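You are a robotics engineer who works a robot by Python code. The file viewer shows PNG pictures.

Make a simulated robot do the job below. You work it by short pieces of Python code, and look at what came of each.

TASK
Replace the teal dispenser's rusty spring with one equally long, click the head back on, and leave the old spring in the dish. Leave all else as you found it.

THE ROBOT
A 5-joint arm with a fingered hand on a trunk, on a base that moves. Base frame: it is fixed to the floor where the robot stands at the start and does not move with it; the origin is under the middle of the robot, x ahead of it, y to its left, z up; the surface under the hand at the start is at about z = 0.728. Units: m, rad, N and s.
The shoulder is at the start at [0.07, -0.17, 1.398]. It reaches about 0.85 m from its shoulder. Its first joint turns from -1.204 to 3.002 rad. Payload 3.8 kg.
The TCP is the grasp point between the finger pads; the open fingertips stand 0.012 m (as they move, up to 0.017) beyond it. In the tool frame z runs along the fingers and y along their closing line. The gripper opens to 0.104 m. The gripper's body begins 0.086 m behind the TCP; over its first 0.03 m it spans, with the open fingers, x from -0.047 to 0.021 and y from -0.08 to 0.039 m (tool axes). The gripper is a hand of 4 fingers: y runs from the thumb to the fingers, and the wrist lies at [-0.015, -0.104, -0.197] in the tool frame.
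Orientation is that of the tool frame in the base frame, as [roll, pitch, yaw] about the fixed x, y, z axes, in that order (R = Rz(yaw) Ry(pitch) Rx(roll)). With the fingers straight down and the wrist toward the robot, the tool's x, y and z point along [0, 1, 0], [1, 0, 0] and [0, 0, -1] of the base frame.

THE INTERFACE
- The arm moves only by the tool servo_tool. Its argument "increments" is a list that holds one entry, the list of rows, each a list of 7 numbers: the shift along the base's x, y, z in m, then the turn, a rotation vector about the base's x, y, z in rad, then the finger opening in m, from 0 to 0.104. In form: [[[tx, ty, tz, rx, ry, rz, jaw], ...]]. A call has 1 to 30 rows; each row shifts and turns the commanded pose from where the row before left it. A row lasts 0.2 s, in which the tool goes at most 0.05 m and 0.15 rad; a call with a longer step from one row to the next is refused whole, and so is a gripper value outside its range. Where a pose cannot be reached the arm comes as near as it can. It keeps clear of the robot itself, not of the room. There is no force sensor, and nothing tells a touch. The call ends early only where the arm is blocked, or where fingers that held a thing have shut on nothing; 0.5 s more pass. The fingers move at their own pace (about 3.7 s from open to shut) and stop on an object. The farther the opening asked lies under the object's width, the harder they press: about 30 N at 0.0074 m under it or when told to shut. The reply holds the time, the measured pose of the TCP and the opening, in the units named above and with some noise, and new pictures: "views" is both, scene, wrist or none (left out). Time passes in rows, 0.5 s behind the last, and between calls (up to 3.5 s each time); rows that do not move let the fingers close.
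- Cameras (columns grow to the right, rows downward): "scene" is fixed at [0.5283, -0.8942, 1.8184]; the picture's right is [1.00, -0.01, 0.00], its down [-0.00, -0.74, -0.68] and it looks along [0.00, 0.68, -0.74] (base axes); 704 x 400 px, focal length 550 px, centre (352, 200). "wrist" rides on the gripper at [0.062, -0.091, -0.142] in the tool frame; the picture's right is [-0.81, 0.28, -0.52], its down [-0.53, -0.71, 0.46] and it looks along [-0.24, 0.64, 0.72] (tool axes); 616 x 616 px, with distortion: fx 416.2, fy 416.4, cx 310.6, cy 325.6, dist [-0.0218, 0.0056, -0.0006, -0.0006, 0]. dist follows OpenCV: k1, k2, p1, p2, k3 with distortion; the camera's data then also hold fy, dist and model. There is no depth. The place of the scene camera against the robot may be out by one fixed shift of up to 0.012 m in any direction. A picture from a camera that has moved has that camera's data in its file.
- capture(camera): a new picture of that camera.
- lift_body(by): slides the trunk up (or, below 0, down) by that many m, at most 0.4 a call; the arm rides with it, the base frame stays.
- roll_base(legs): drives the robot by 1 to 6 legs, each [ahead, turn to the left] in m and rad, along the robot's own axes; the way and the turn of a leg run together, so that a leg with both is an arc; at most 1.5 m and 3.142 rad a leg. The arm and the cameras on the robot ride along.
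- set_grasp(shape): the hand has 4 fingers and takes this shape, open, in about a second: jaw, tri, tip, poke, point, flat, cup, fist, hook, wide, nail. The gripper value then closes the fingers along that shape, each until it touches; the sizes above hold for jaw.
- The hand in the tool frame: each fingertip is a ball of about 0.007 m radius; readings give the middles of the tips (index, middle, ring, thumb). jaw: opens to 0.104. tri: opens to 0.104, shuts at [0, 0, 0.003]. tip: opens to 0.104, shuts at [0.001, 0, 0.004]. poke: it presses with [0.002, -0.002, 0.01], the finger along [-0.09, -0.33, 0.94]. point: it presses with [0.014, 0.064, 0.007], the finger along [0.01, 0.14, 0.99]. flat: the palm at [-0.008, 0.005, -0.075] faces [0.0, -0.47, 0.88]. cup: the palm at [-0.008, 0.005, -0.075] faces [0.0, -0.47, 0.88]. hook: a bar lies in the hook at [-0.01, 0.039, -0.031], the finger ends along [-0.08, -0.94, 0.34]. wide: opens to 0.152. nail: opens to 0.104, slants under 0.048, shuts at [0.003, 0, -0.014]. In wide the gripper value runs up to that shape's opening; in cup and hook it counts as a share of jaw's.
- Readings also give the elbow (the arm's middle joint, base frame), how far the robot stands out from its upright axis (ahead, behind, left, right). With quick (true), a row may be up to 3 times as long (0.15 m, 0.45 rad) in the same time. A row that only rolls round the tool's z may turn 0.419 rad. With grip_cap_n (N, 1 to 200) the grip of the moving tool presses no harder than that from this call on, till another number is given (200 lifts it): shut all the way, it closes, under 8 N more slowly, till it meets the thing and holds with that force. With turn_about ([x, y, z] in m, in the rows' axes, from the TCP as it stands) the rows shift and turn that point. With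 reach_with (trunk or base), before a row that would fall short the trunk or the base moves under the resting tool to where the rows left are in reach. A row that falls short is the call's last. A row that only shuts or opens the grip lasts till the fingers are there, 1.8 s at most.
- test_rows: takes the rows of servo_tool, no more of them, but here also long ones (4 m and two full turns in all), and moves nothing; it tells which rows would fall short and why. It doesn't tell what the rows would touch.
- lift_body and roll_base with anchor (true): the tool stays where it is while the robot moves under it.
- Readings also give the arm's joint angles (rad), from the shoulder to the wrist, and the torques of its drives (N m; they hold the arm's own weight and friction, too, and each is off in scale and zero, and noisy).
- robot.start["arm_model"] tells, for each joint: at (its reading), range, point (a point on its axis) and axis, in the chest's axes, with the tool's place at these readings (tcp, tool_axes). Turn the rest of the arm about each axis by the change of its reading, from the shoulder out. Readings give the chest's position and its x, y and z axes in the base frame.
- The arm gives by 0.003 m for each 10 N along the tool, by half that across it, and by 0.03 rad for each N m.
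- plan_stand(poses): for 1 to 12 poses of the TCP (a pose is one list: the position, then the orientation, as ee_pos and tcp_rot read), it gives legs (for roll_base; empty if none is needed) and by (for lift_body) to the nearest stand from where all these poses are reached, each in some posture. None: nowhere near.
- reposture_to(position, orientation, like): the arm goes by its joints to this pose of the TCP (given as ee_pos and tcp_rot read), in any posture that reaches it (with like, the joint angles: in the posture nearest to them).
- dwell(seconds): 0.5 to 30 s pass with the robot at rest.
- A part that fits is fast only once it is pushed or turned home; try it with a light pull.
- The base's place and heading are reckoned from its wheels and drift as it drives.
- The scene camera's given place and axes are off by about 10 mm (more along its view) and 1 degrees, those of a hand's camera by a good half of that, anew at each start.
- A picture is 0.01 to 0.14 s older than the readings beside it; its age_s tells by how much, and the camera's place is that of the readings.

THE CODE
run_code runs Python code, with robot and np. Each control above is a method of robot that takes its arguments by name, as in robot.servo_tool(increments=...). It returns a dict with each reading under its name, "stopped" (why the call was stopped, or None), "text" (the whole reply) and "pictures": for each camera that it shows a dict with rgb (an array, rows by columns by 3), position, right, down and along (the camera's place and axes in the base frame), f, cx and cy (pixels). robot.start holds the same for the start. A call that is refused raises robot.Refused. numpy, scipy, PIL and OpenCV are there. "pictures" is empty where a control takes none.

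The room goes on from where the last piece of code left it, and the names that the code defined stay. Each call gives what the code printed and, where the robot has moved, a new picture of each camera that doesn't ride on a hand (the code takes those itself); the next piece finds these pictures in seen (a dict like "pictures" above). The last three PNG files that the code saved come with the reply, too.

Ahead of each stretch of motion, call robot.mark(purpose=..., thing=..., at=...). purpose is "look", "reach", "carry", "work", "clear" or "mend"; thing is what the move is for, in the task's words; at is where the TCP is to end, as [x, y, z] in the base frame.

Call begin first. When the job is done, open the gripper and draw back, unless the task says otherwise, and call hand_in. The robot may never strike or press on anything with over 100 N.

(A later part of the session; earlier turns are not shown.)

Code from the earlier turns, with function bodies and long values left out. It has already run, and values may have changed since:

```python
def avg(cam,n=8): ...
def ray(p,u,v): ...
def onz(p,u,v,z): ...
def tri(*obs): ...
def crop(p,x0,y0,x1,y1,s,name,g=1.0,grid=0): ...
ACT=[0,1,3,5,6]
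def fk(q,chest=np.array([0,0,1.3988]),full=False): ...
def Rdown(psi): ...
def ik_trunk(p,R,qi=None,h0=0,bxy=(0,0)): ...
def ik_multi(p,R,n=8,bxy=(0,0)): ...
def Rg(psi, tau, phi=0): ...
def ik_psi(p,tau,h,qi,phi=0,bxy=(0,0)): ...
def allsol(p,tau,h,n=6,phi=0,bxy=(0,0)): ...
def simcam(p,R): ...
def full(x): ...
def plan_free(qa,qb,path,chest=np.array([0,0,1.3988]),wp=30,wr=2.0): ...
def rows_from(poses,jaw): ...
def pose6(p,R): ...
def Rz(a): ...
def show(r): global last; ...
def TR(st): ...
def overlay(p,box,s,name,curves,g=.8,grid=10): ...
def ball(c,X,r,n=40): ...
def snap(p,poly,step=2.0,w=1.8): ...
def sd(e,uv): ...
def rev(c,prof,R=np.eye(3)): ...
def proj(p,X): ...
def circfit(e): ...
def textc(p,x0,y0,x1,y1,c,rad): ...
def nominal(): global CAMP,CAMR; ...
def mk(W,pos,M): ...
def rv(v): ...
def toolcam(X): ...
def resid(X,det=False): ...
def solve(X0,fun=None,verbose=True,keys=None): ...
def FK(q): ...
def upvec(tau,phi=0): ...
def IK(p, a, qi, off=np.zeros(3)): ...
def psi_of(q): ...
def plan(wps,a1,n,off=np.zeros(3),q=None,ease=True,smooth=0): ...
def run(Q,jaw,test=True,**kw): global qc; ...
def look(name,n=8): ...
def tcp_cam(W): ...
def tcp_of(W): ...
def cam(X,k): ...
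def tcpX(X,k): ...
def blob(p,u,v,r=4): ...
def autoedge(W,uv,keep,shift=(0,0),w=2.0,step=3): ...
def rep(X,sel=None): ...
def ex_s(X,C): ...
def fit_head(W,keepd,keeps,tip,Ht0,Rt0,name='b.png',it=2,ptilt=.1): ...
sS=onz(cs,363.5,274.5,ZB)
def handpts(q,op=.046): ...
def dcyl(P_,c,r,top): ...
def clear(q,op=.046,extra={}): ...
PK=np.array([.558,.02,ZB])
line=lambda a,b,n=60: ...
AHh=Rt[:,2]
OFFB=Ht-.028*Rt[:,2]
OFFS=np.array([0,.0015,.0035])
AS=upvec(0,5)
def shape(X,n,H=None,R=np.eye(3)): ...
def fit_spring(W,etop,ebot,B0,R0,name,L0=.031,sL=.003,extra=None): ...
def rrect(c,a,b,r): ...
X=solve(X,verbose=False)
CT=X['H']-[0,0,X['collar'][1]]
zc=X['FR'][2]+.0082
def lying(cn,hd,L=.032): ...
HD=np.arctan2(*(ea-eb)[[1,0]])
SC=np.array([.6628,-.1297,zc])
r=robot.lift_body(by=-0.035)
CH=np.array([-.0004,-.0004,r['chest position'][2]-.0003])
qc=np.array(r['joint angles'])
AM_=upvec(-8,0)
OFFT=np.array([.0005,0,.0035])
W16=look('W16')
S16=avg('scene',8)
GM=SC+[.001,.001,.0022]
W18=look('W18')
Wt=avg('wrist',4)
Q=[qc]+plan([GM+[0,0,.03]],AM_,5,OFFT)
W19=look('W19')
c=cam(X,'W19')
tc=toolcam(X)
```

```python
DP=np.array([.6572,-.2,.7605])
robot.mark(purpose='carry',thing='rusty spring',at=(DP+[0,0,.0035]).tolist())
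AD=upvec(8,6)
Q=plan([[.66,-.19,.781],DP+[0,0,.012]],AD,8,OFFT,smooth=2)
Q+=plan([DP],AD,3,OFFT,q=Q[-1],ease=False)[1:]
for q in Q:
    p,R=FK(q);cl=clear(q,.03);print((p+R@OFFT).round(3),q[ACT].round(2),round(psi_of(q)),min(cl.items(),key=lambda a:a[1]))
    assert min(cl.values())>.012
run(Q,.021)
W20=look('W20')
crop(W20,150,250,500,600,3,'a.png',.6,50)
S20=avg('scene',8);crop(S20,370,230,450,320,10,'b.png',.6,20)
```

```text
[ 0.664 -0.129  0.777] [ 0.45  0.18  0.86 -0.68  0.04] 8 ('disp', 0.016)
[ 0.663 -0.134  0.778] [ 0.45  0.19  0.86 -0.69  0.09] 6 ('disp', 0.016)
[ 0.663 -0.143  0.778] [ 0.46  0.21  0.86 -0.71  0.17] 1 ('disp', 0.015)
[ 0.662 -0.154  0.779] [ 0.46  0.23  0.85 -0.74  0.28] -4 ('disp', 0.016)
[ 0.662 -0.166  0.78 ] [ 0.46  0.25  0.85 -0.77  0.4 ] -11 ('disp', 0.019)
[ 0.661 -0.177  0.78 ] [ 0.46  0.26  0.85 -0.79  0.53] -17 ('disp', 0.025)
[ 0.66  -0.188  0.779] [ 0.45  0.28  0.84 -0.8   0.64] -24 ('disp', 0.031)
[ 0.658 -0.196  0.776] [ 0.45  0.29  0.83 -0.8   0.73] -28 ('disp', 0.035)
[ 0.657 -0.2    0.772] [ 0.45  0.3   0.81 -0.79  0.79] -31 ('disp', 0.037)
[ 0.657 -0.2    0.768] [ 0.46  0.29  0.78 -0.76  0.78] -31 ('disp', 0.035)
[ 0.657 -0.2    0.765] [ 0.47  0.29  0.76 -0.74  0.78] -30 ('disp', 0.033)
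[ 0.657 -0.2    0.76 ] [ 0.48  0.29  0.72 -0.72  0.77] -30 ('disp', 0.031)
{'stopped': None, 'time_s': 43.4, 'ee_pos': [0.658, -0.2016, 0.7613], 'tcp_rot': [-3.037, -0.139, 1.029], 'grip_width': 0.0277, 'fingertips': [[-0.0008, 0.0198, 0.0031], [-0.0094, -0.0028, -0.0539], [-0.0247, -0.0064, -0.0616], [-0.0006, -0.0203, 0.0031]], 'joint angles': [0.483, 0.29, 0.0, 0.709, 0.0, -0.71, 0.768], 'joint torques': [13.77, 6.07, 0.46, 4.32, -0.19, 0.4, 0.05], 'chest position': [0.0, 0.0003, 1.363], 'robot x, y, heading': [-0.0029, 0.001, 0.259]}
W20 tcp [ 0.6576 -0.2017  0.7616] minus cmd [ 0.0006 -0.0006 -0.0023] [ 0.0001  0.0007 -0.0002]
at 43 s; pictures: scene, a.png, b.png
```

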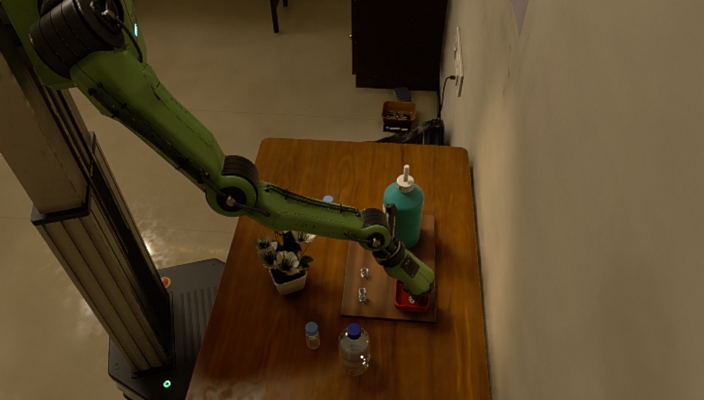

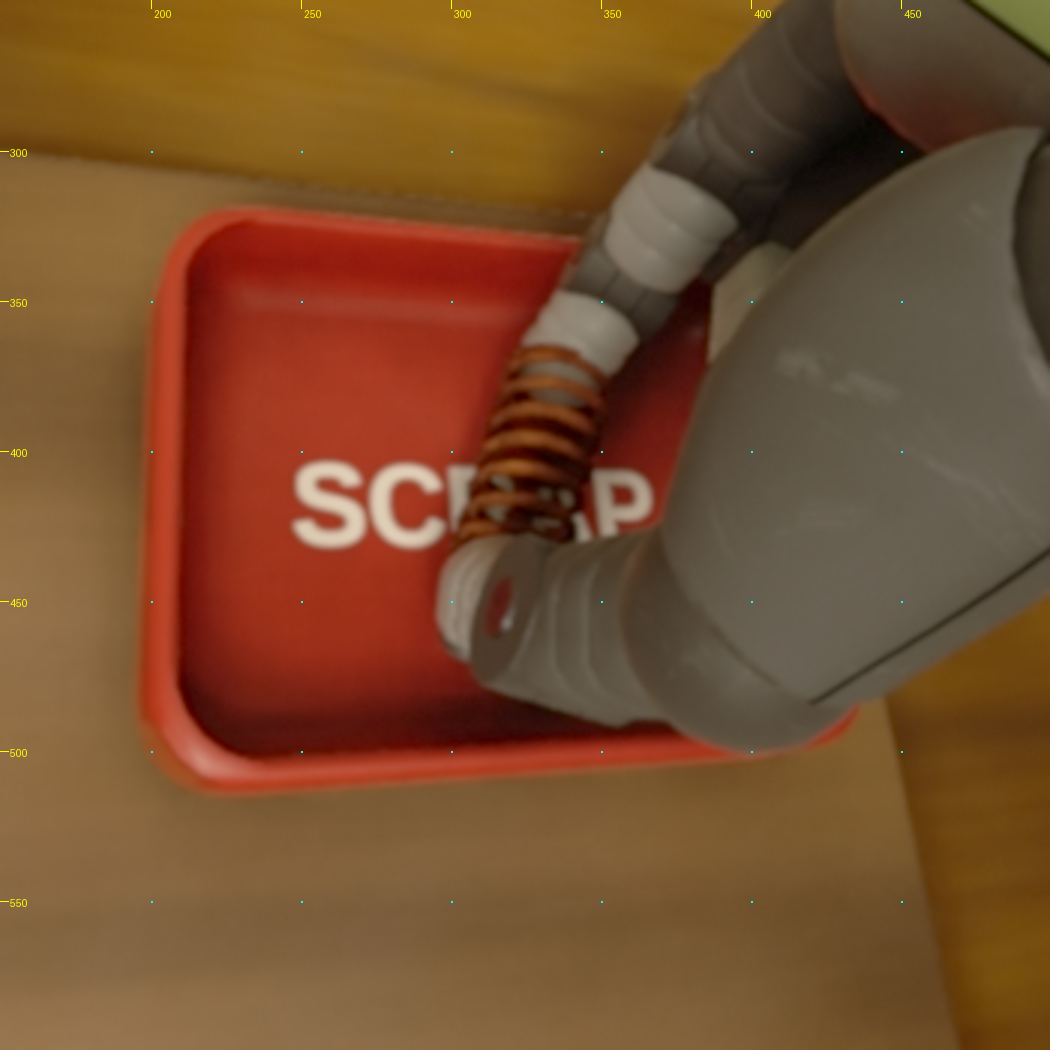

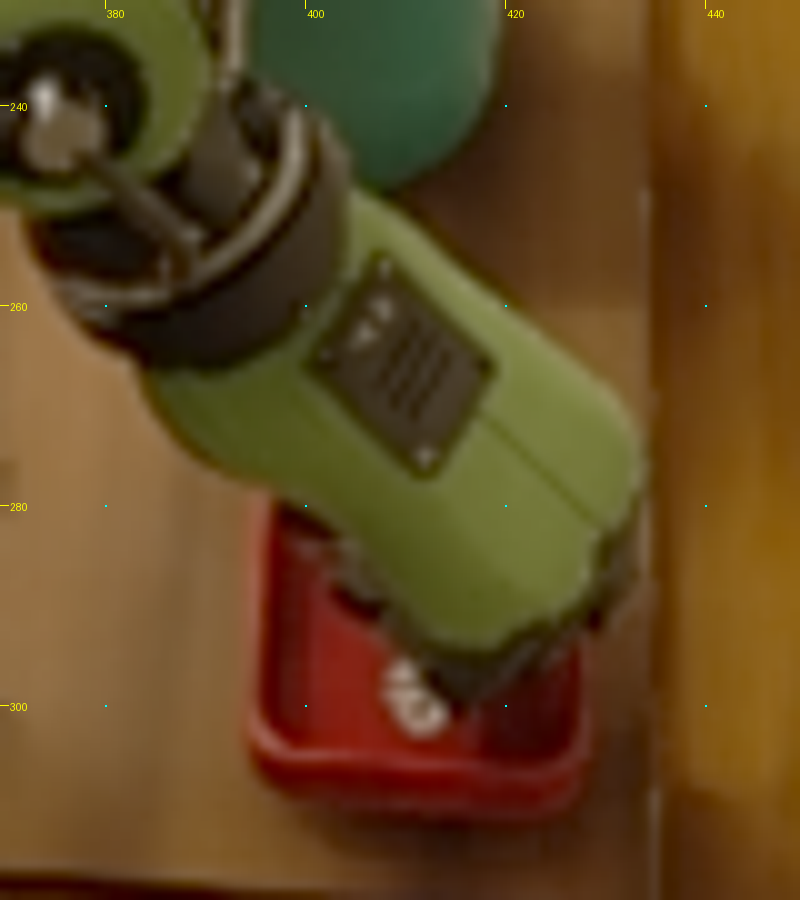

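```python
robot.mark(purpose='clear',thing='rusty spring',at=[.63,-.205,.825])
run([qc,qc],.038,grip_cap_n=8)
W21=look('W21',4);crop(W21,150,250,500,600,2,'b.png',.6,50)
CH=CH+[.0006,-.0006,-.0018]
p,R=FK(qc);g0=p+R@OFFT
Q=plan([g0+[0,0,.04],[.63,-.205,.822]],upvec(3,6),6,OFFT,smooth=1);run(Q,.038)
W22=look('W22');crop(W22,0,0,616,616,1.6,'w.png',.7,50)
```

```text
{'stopped': None, 'time_s': 44.7, 'ee_pos': [0.658, -0.2019, 0.7616], 'tcp_rot': [-3.036, -0.14, 1.028], 'grip_width': 0.0389, 'fingertips': [[0.0003, 0.0254, 0.0043], [-0.009, -0.0037, -0.0478], [-0.0247, -0.0075, -0.0574], [0.0001, -0.0273, 0.0029]], 'joint angles': [0.482, 0.291, 0.0, 0.71, 0.0, -0.712, 0.768], 'joint torques': [13.06, 5.58, 0.45, 4.49, -0.18, 0.36, 0.08], 'chest position': [0.0, 0.0004, 1.363], 'robot x, y, heading': [-0.0029, 0.001, 0.259]}
W21 tcp [ 0.6576 -0.202   0.7619] minus cmd [ 0.0006 -0.0009 -0.002 ] [ 0.0004  0.001  -0.0007]
{'stopped': None, 'time_s': 46.5, 'ee_pos': [0.63, -0.2069, 0.8276], 'tcp_rot': [-3.035, -0.049, 1.072], 'grip_width': 0.0398, 'fingertips': [[0.0003, 0.0254, 0.0043], [-0.0093, -0.004, -0.048], [-0.0253, -0.0064, -0.0561], [0.0001, -0.0273, 0.0029]], 'joint angles': [0.316, 0.332, 0.0, 1.211, 0.0, -1.094, 0.737], 'joint torques': [11.48, 5.41, 0.46, 4.78, -0.18, 0.25, 0.04], 'chest position': [-0.0002, 0.0003, 1.363], 'robot x, y, heading': [-0.0029, 0.001, 0.259]}
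W22 tcp [ 0.6294 -0.2071  0.827 ] minus cmd [-0.0005 -0.0013  0.0016] [-0.0028  0.0025  0.0044]
at 47 s; pictures: scene, b.png, w.png
```

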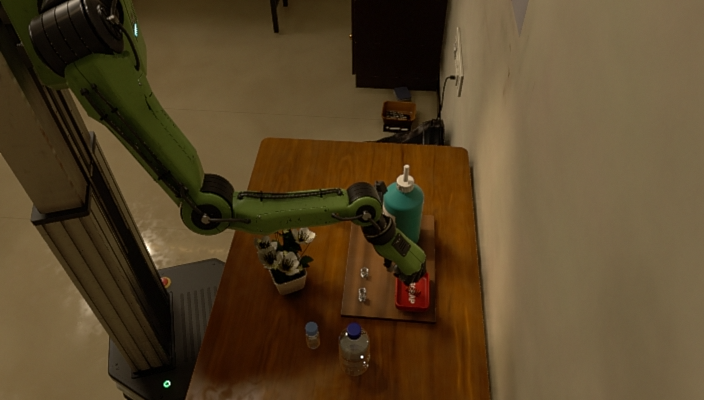

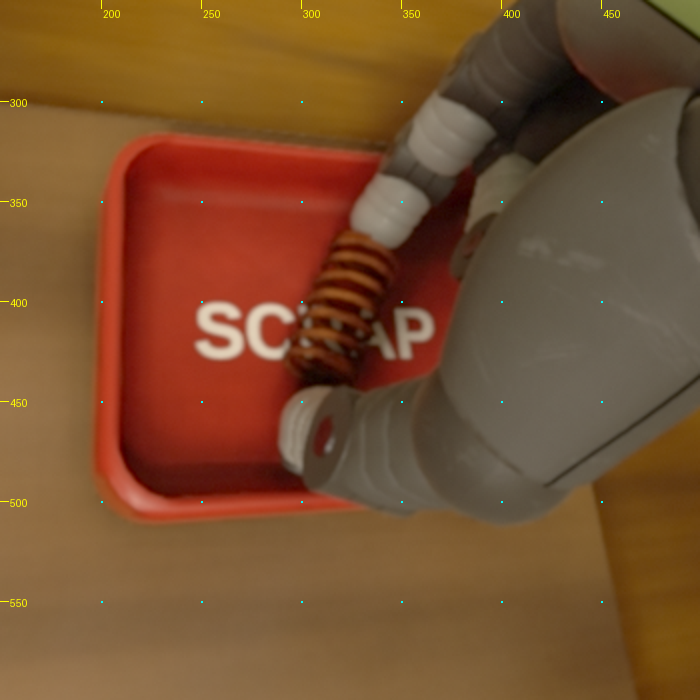

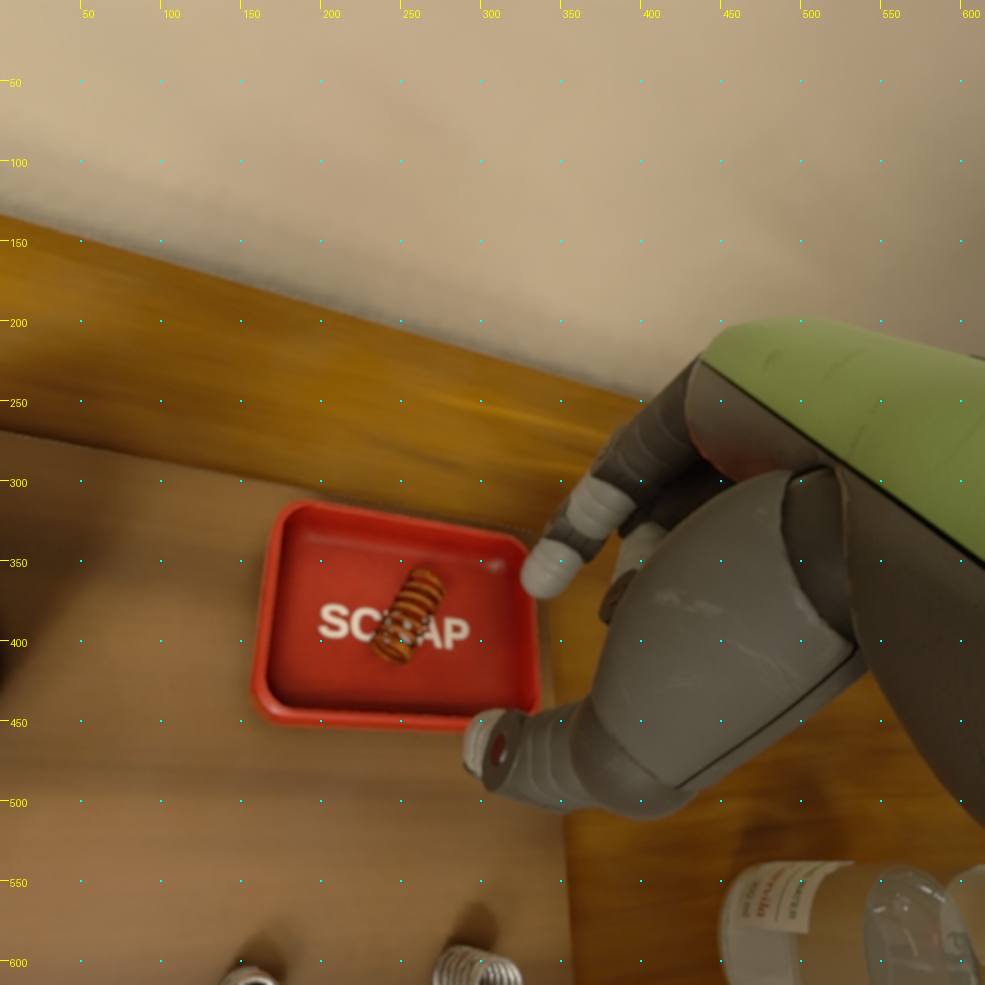

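```python
CH=CH+[0,-.0006,.001]
SL=np.array([.5445,-.2148,.7375])
for tau,phi in[(0,3),(0,4),(0,5),(0,6)]:
    q=IK(SL+[0,0,.0225],upvec(tau,phi),qc,OFFS);print(tau,phi,q[ACT].round(2),round(psi_of(q)),clear(q,.035))
q=IK(PK,AHh,qc,OFFB);print('park',q[ACT].round(2),clear(q))
robot.mark(purpose='reach',thing='new spring',at=(SL+[0,0,.026]).tolist())
r=robot.set_grasp(shape='tri')
Q=plan([SL+[.02,0,.08],SL+[0,0,.055]],AS,10,OFFS,smooth=2)
for q in Q: assert min(clear(q,.06).values())>.015
run(Q,.034)
W23=look('W23');X['dW23']=np.zeros(6);c=cam(X,'W23')
crop(W23,0,0,616,616,1.6,'w.png',.7,50)
overlay(c,(130,340,360,500),5,'a.png',[(proj(c,rev(SL,[(.0082,.001),(.0082,.031)])),'lime'),(proj(c,rev(sS,[(.0082,.001),(.0082,.019)])),'lime')],.8)
```

```text
0 3 [ 0.03  0.33  1.35 -0.88  0.62] -16 {'disp': 0.116, 'flow': 0.015, 'v2': 0.163, 'v1': 0.103, 'bot': 0.065, 'sS': 0.047}
0 4 [ 0.04  0.33  1.35 -0.91  0.64] -18 {'disp': 0.112, 'flow': 0.02, 'v2': 0.164, 'v1': 0.104, 'bot': 0.064, 'sS': 0.047}
0 5 [ 0.05  0.33  1.34 -0.94  0.65] -19 {'disp': 0.108, 'flow': 0.023, 'v2': 0.164, 'v1': 0.105, 'bot': 0.063, 'sS': 0.046}
0 6 [ 0.06  0.33  1.33 -0.96  0.67] -21 {'disp': 0.104, 'flow': 0.025, 'v2': 0.166, 'v1': 0.106, 'bot': 0.062, 'sS': 0.046}
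park [ 0.16 -0.09  1.21 -0.65 -0.72] {'disp': 0.028, 'flow': 0.028, 'v2': 0.038, 'v1': 0.272, 'bot': 0.285, 'sS': 0.125}
{'stopped': None, 'time_s': 50.1, 'ee_pos': [0.5423, -0.2148, 0.7962], 'tcp_rot': [-3.056, 0.0, 1.196], 'grip_width': 0.0355, 'fingertips': [[0.0101, 0.0244, 0.0036], [-0.0081, 0.0241, 0.004], [-0.0253, -0.0065, -0.0547], [0.0001, -0.0248, 0.0032]], 'joint angles': [0.031, 0.351, 0.0, 1.475, 0.0, -1.061, 0.703], 'joint torques': [7.83, 6.62, 0.33, 4.21, -0.18, 0.32, 0.05], 'chest position': [0.0, 0.0004, 1.363], 'robot x, y, heading': [-0.0029, 0.001, 0.259]}
W23 tcp [ 0.5418 -0.2137  0.7962] minus cmd [-0.0016  0.0007  0.0001] [-0.0011 -0.0011  0.0025]
at 50 s; pictures: scene, w.png, a.png
```

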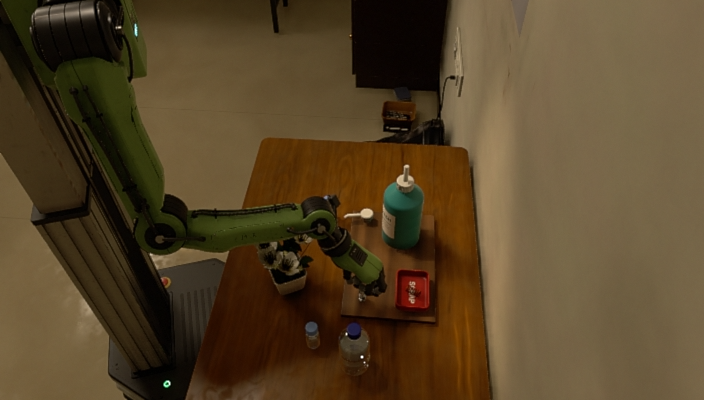

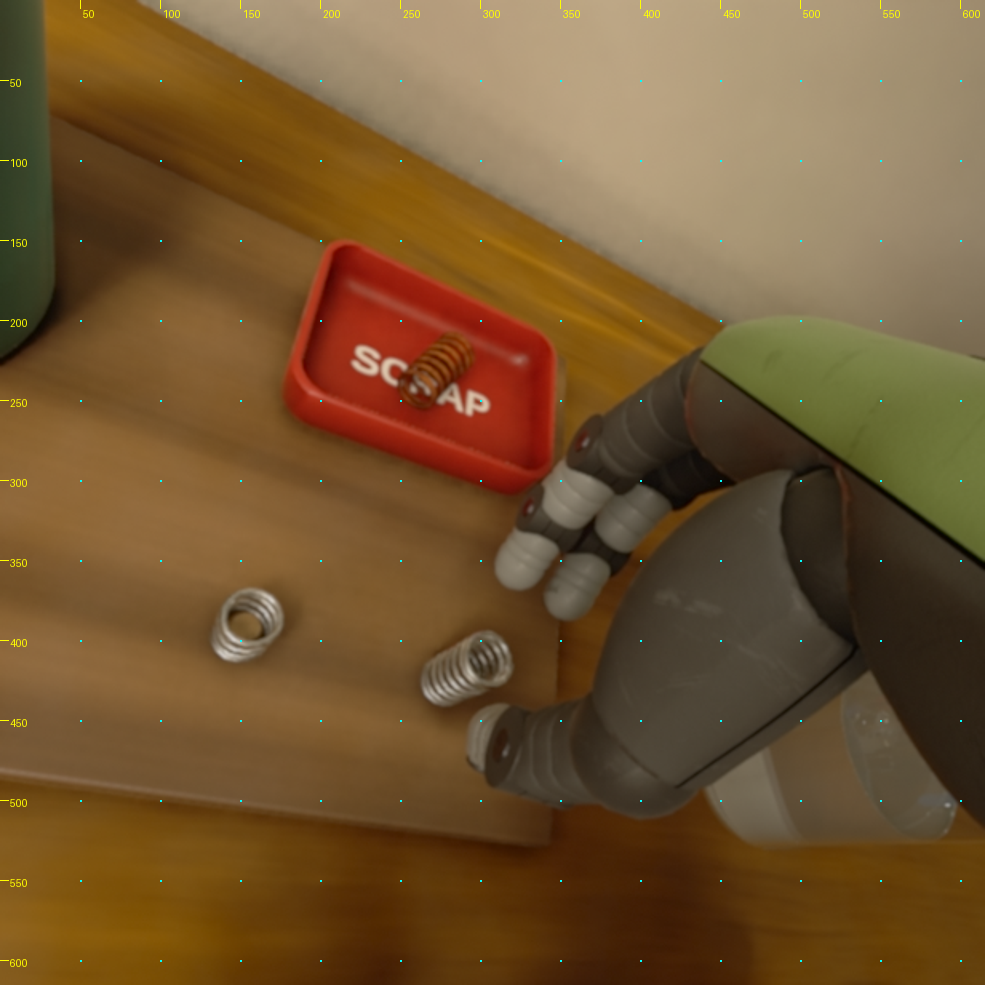

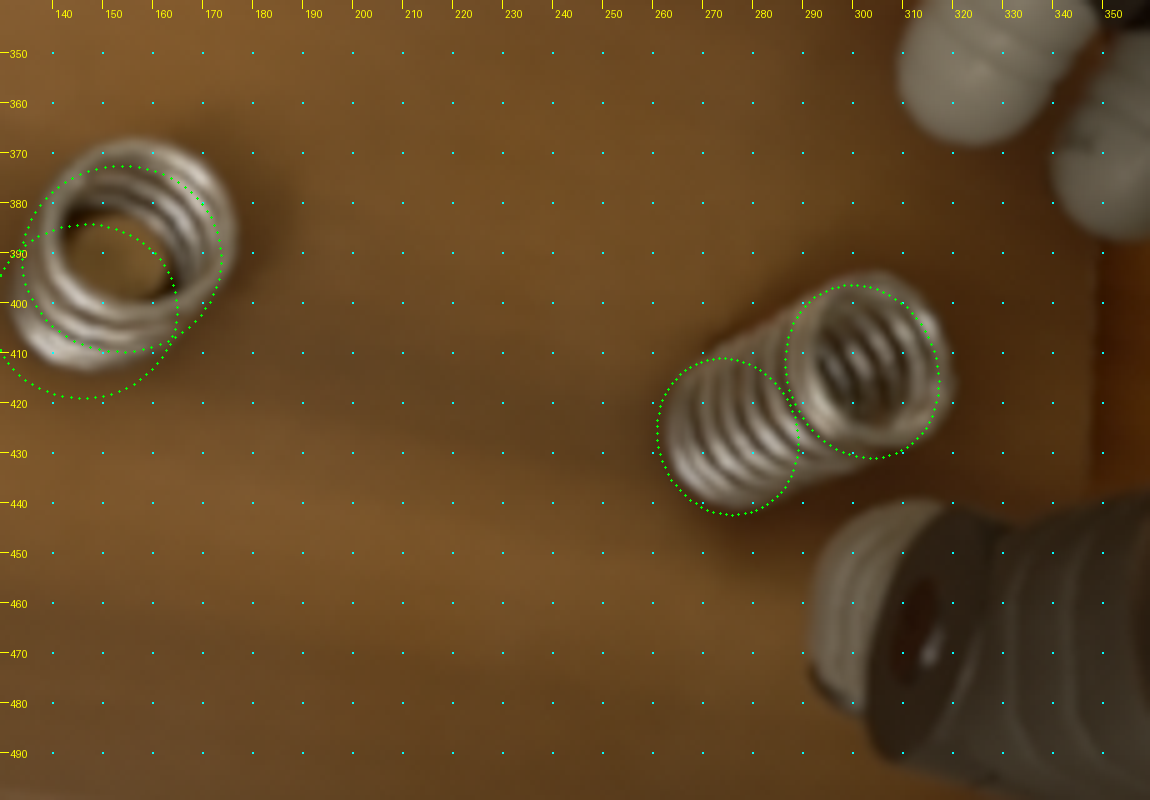

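```python
def sprpts(b,L,R=np.eye(3)): return rev(b,[(.0082,.0008),(.0078,0),(.0082,L-.0008),(.0078,L)],R)
e=autoedge(W23,proj(c,sprpts(SL,.032)),lambda u,v:True,(1.5,-2),2.0,2)
Y=solve(dict(b=SL.copy(),L=np.array([.032])),lambda Y:np.r_[sd(e,proj(c,sprpts(Y['b'],Y['L'][0])))/.7,(Y['b'][2]-.7375)/.0005])
e2=autoedge(W23,proj(c,sprpts(sS,.0195)),lambda u,v:True,(3,-5.5),2.0,2)
Y2=solve(dict(b=sS.copy(),L=np.array([.02])),lambda Y:np.r_[sd(e2,proj(c,sprpts(Y['b'],Y['L'][0])))/.7,(Y['b'][2]-.7375)/.0005])
SL=Y['b'];assert abs(Y['L'][0]-.032)<.002
err=tcp_of(W23)[0]-FK(qc)[0];print(err)
AS2=upvec(0,4)
GN=SL+[0,0,.0215]-err*[.7,.7,0]
Q=plan([GN],AS2,6,OFFS);run(Q,[.034]*3+[.028]*3)
W24=look('W24');c=cam(X,'W24');tc=toolcam(X)
e=autoedge(W24,proj(c,sprpts(SL,.032)),lambda u,v:u<335 and v<430,(0,0),3.0,2)
Y=solve(dict(b=SL.copy()),lambda Y:np.r_[sd(e,proj(c,sprpts(Y['b'],.032)))/.7,(Y['b'][2]-SL[2])/.0005])
p,R=tcp_of(W24);print('in tool',R.T@(Y['b']+[0,0,.0215]-p))
overlay(c,(250,330,390,480),7,'a.png',[(proj(c,sprpts(Y['b'],.032)),'lime'),(e,'blue')]+[(ball(tc,np.array(t),.007),'yellow') for t in W24['st']['fingertips']],.8)
S24=avg('scene',8);crop(S24,240,180,440,330,5,'b.png',.6,20)
```

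```text
b [ 0.5455 -0.2158  0.7375] +- [0.0001 0.0002 0.0005]
L [0.0321] +- [0.0003]
b [ 0.5518 -0.1502  0.7372] +- [0.0002 0.0001 0.0005]
L [0.0183] +- [0.0004]
[-0.0016  0.0007  0.0001]
{'stopped': None, 'time_s': 51.9, 'ee_pos': [0.5439, -0.2153, 0.7617], 'tcp_rot': [-3.074, -0.003, 1.257], 'grip_width': 0.0284, 'fingertips': [[0.0088, 0.0212, 0.004], [-0.0087, 0.0206, 0.0035], [-0.0253, -0.0065, -0.0547], [0.0006, -0.0222, 0.0032]], 'joint angles': [0.045, 0.33, 0.0, 1.33, 0.0, -0.895, 0.641], 'joint torques': [7.05, 6.69, 0.38, 4.83, -0.18, 0.3, 0.11], 'chest position': [0.0, 0.0003, 1.363], 'robot x, y, heading': [-0.0029, 0.001, 0.259]}
W24 tcp [ 0.544  -0.2156  0.7618] minus cmd [-0.0015  0.0003 -0.0008] [ 0.0014 -0.0027  0.0012]
b [ 0.5454 -0.2158  0.738 ] +- [0.0002 0.0003 0.0005]
in tool [0.0003 0.0016 0.0022]
at 52 s; pictures: scene, a.png, b.png
```

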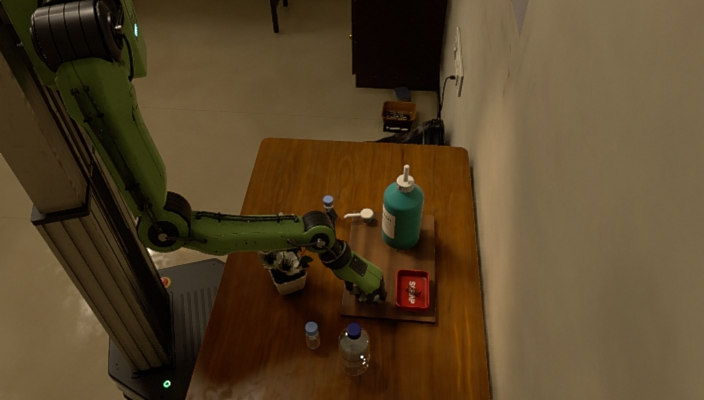

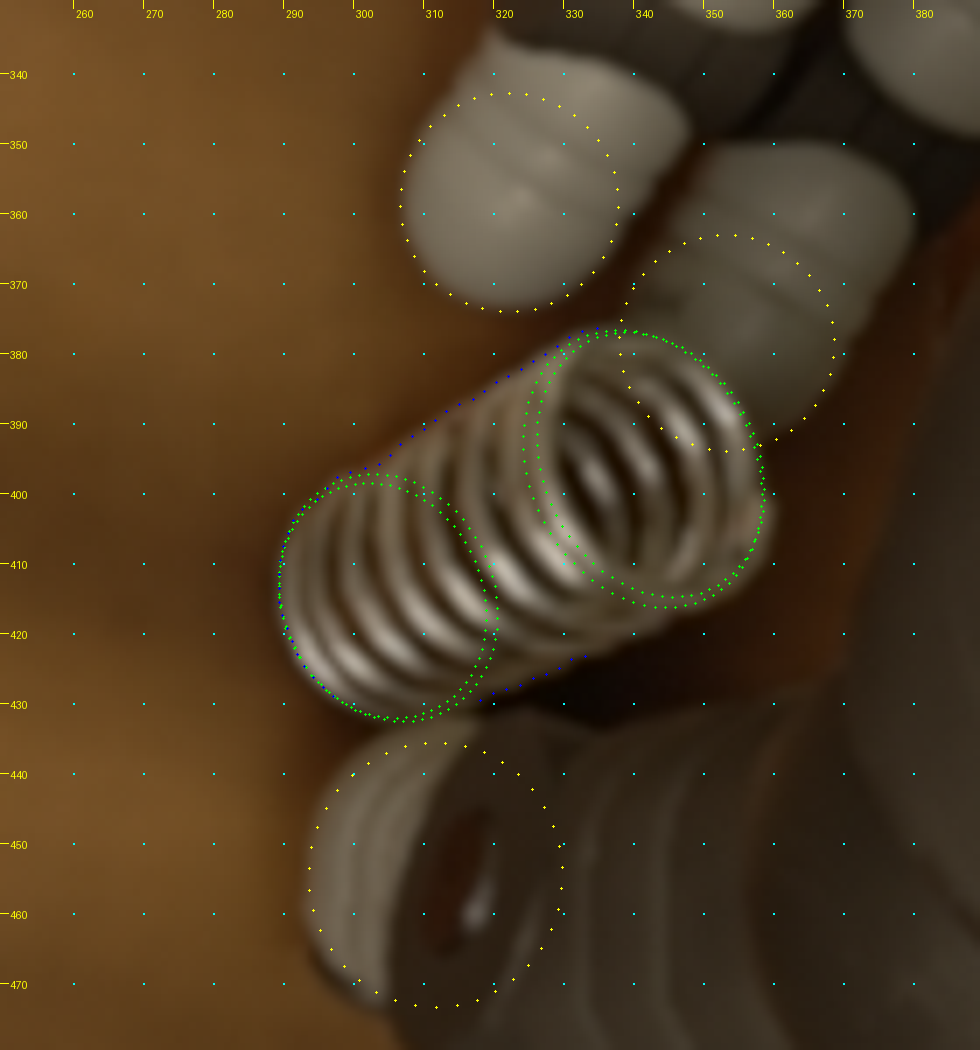

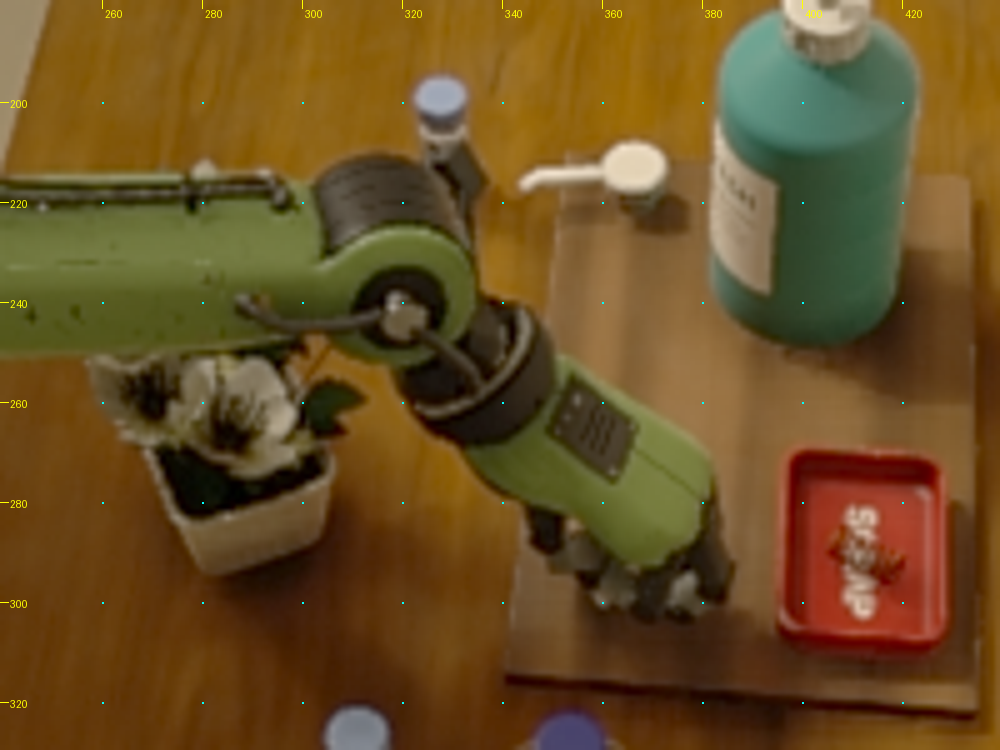

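```python
Bn=R.T@(Y['b']-p);Rn=R.T.copy()
run([qc]*4,.011,grip_cap_n=5)
W25=look('W25');tc=toolcam(X)
overlay(W25,(250,330,390,480),7,'a.png',[(proj(tc,sprpts(Bn,.032,Rn)),'lime')]+[(ball(tc,np.array(t),.007),'yellow') for t in W25['st']['fingertips']],.8)
```

```text
{'stopped': None, 'time_s': 53.5, 'ee_pos': [0.5439, -0.2155, 0.7618], 'tcp_rot': [-3.074, -0.001, 1.257], 'grip_width': 0.0139, 'fingertips': [[0.0085, 0.0132, 0.0032], [-0.0091, 0.0141, 0.0033], [-0.0247, -0.0062, -0.0623], [0.0001, -0.0118, 0.0026]], 'joint angles': [0.045, 0.332, 0.0, 1.33, 0.0, -0.895, 0.641], 'joint torques': [7.88, 6.0, 0.5, 4.31, -0.19, 0.37, 0.09], 'chest position': [0.0, 0.0003, 1.3629], 'robot x, y, heading': [-0.0029, 0.001, 0.259]}
W25 tcp [ 0.5439 -0.2158  0.7619] minus cmd [-0.0015  0.0001 -0.0007] [ 0.0003 -0.0024  0.001 ]
at 54 s; pictures: scene, a.png
```

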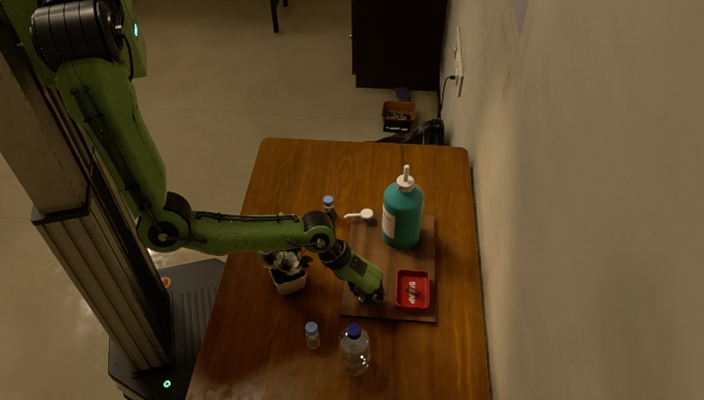

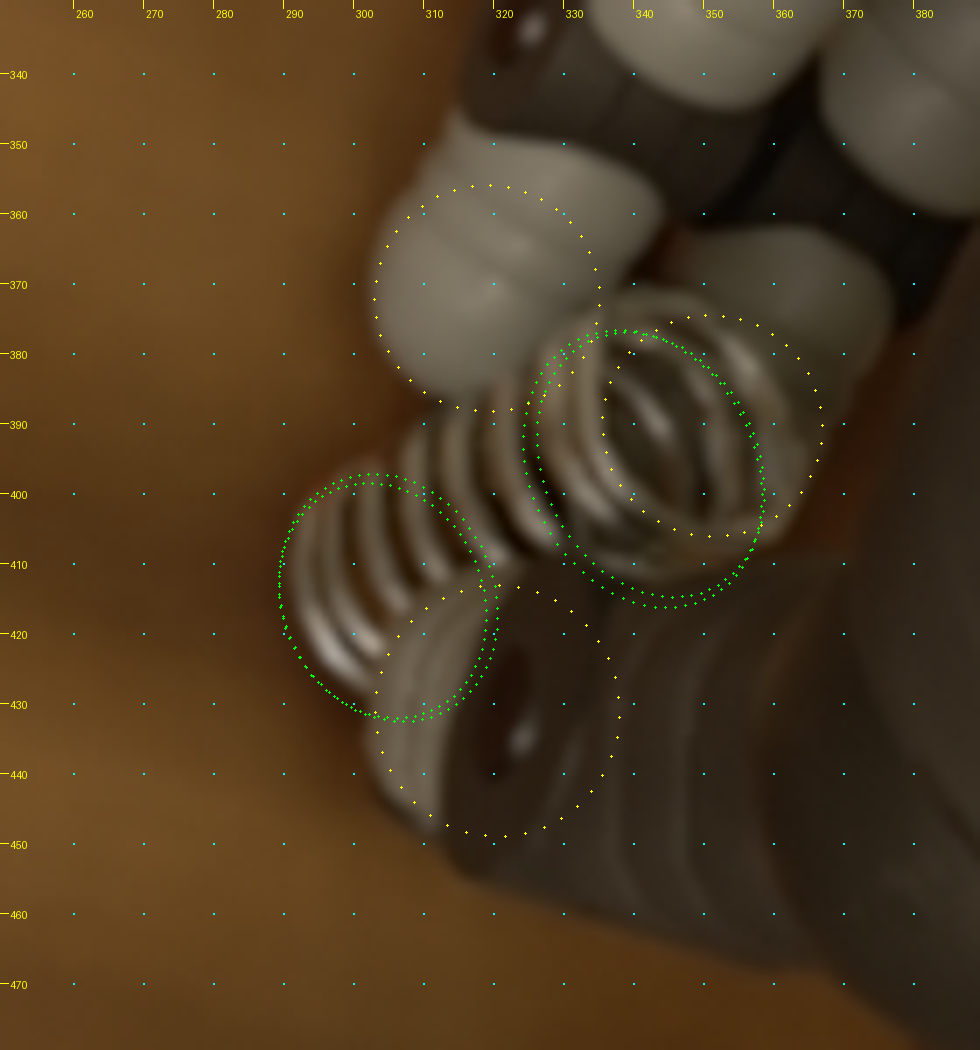

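```python
robot.mark(purpose='carry',thing='new spring',at=(CT+[0,0,.025]).tolist())
Q=plan([GN+[0,0,.02]],AS2,4,OFFS);run(Q,.011)
W26=look('W26');tc=toolcam(X)
overlay(W26,(250,330,390,480),7,'a.png',[(proj(tc,sprpts(Bn,.032,Rn)),'lime')]+[(ball(tc,np.array(t),.007),'yellow') for t in W26['st']['fingertips']],.8)
```

```text
{'stopped': None, 'time_s': 55.0, 'ee_pos': [0.5451, -0.2161, 0.7825], 'tcp_rot': [-3.073, 0.0, 1.231], 'grip_width': 0.0129, 'fingertips': [[0.0085, 0.0132, 0.0032], [-0.0091, 0.0141, 0.0033], [-0.0262, -0.0047, -0.0644], [0.0006, -0.0104, 0.003]], 'joint angles': [0.035, 0.346, 0.0, 1.415, 0.0, -0.981, 0.67], 'joint torques': [7.82, 5.6, 0.49, 4.31, -0.18, 0.24, 0.05], 'chest position': [-0.0001, 0.0001, 1.3629], 'robot x, y, heading': [-0.0029, 0.001, 0.259]}
W26 tcp [ 0.5452 -0.2157  0.7825] minus cmd [-0.0003  0.0002 -0.0001] [-0.0007 -0.0008 -0.0006]
at 55 s; pictures: scene, a.png
```

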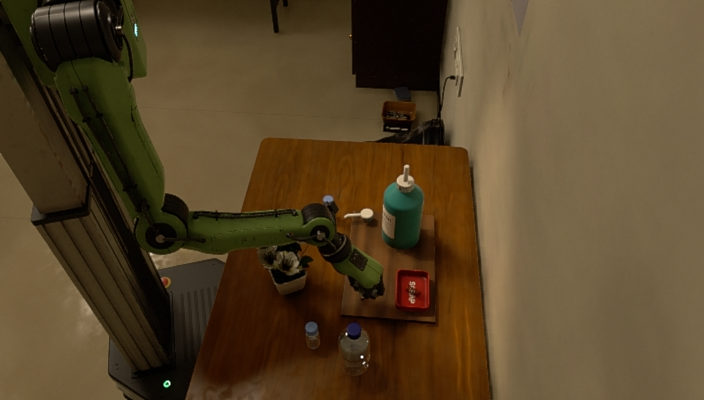

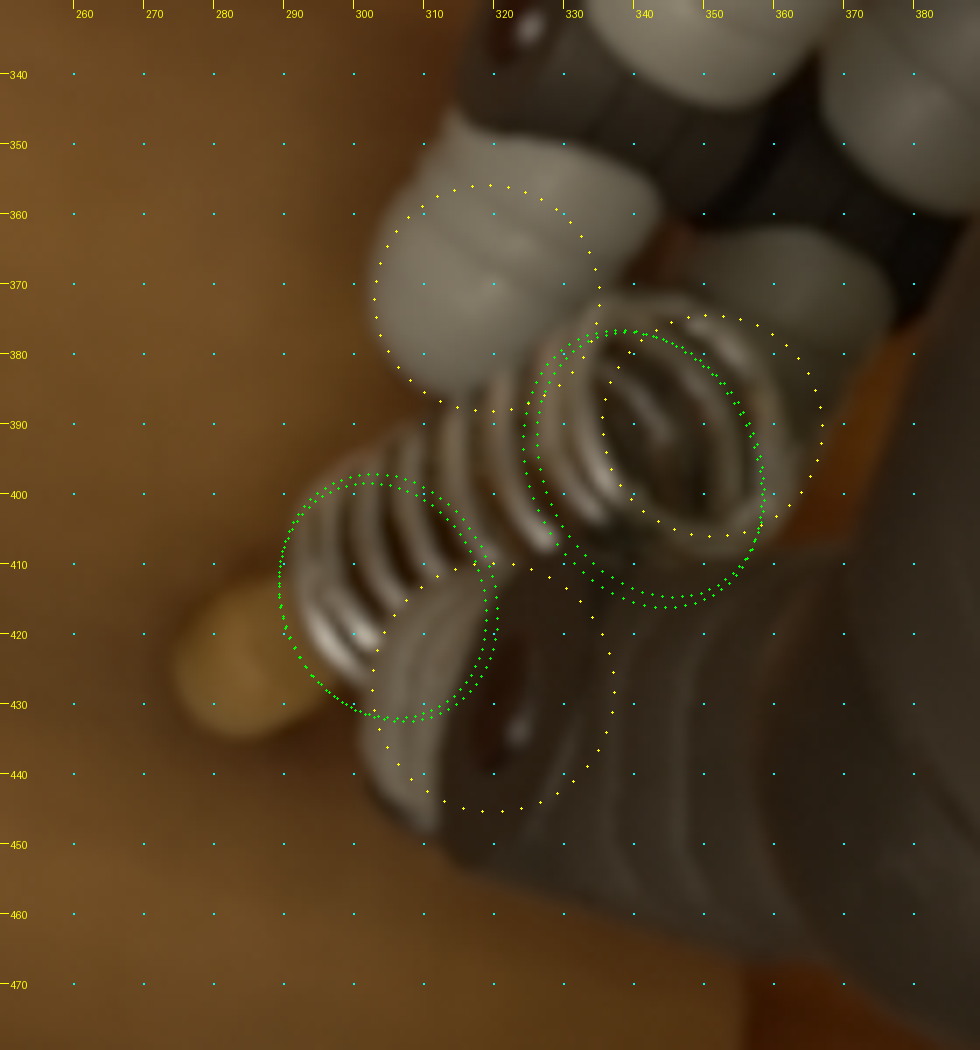

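```python
def spring_edges(W,B,Rr,w=2.0):
    e=autoedge(W,proj(toolcam(X),sprpts(B,.032,Rr)),lambda u,v:(u<311 and(v<410 or u<300)) or (u>334 and v<404),(0,0),w,1.5);return e
et=snap(W26,[(336,372),(344,371),(353,375.5),(360,384),(363,395),(361,404)]);eb=snap(W26,[(311,389),(303,393),(296,398),(291,407),(291,416),(294,423),(299,427.5)])
Bn1,Rn1,_=fit_spring(W26,et,eb,Bn,Rn,'a.png',.032,.0002)
print(tcp_of(W26)[1]@Rn1[:,2])
ST=CT+[0,0,.0445]
p,R=FK(qc);b0=p+R@Bn1
Q=plan([b0+[0,0,.07],[.585,-.15,.99],[.625,-.06,1.003],ST+[0,0,.012]],Rn1[:,2],18,Bn1,smooth=2)
for q in Q:
    p,R=FK(q);cl=clear(q,.02);b=p+R@Bn1;print(b.round(3),q[ACT].round(2),min(cl.items(),key=lambda a:a[1]))
    assert min(cl.values())>.02
run(Q,.011)
W27=look('W27');c=cam(X,'W27');tc=toolcam(X)
overlay(c,(210,340,380,490),6,'b.png',[(proj(c,shape(X,'collar')),'red'),(proj(tc,sprpts(Bn1,.032,Rn1)),'lime'),(proj(c,shape(X,'stem')),'blue')],.8)
S27=avg('scene',12);crop(S27,380,135,435,195,15,'c.png',.7,10)
```

```text
b [0.0009 0.0035 0.0213] +- [0.0003 0.0005 0.001 ]
r [0.0353 0.0214 0.0005] +- [0.0135 0.0113 0.0485]
L [0.032] +- [0.0002]
[ 0.0282 -0.0299  0.9992]
[ 0.548 -0.216  0.761] [ 0.04  0.34  1.42 -0.99  0.67] ('flow', 0.032)
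[ 0.548 -0.216  0.771] [ 0.03  0.35  1.46 -1.03  0.68] ('flow', 0.038)
[ 0.548 -0.216  0.785] [ 0.02  0.36  1.51 -1.08  0.7 ] ('flow', 0.047)
[ 0.548 -0.216  0.802] [ 0.02  0.37  1.58 -1.14  0.72] ('flow', 0.051)
[ 0.549 -0.213  0.821] [ 0.03  0.38  1.64 -1.21  0.74] ('flow', 0.053)
[ 0.552 -0.207  0.842] [ 0.04  0.38  1.7  -1.29  0.74] ('flow', 0.06)
[ 0.556 -0.2    0.865] [ 0.07  0.38  1.75 -1.36  0.73] ('flow', 0.071)
[ 0.561 -0.192  0.888] [ 0.1   0.38  1.8  -1.44  0.71] ('flow', 0.087)
[ 0.567 -0.182  0.911] [ 0.14  0.37  1.84 -1.51  0.67] ('flow', 0.1)
[ 0.572 -0.172  0.935] [ 0.19  0.35  1.88 -1.58  0.63] ('disp', 0.11)
[ 0.579 -0.159  0.957] [ 0.24  0.33  1.9  -1.63  0.58] ('disp', 0.112)
[ 0.587 -0.143  0.976] [ 0.29  0.3   1.9  -1.67  0.5 ] ('disp', 0.11)
[ 0.596 -0.125  0.99 ] [ 0.34  0.26  1.89 -1.69  0.42] ('disp', 0.107)
[ 0.605 -0.104  0.997] [ 0.38  0.22  1.86 -1.68  0.33] ('disp', 0.103)
[ 0.614 -0.084  0.999] [ 0.42  0.18  1.82 -1.66  0.26] ('disp', 0.1)
[ 0.623 -0.067  1.   ] [ 0.45  0.14  1.78 -1.63  0.19] ('disp', 0.1)
[ 0.631 -0.052  0.999] [ 0.47  0.11  1.74 -1.61  0.14] ('disp', 0.099)
[ 0.638 -0.04   0.995] [ 0.49  0.09  1.69 -1.58  0.11] ('disp', 0.095)
[ 0.643 -0.032  0.991] [ 0.5   0.08  1.65 -1.55  0.08] ('disp', 0.091)
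{'stopped': None, 'time_s': 58.9, 'ee_pos': [0.64, -0.0327, 1.0122], 'tcp_rot': [-3.106, 0.02, 1.725], 'grip_width': 0.0142, 'fingertips': [[0.0094, 0.0133, 0.0036], [-0.0081, 0.0125, 0.003], [-0.0262, -0.0047, -0.0644], [0.0002, -0.013, 0.0014]], 'joint angles': [0.503, 0.077, 0.0, 1.653, 0.0, -1.55, 0.08], 'joint torques': [14.19, 1.21, 0.51, 4.81, -0.2, 0.55, 0.12], 'chest position': [0.0003, 0.0008, 1.363], 'robot x, y, heading': [-0.0029, 0.001, 0.259]}
W27 tcp [ 0.6397 -0.0328  1.0122] minus cmd [-0.0005  0.0005 -0.0008] [-0.0025  0.0016  0.0008]
at 59 s; pictures: scene, a.png, b.png, c.png
```

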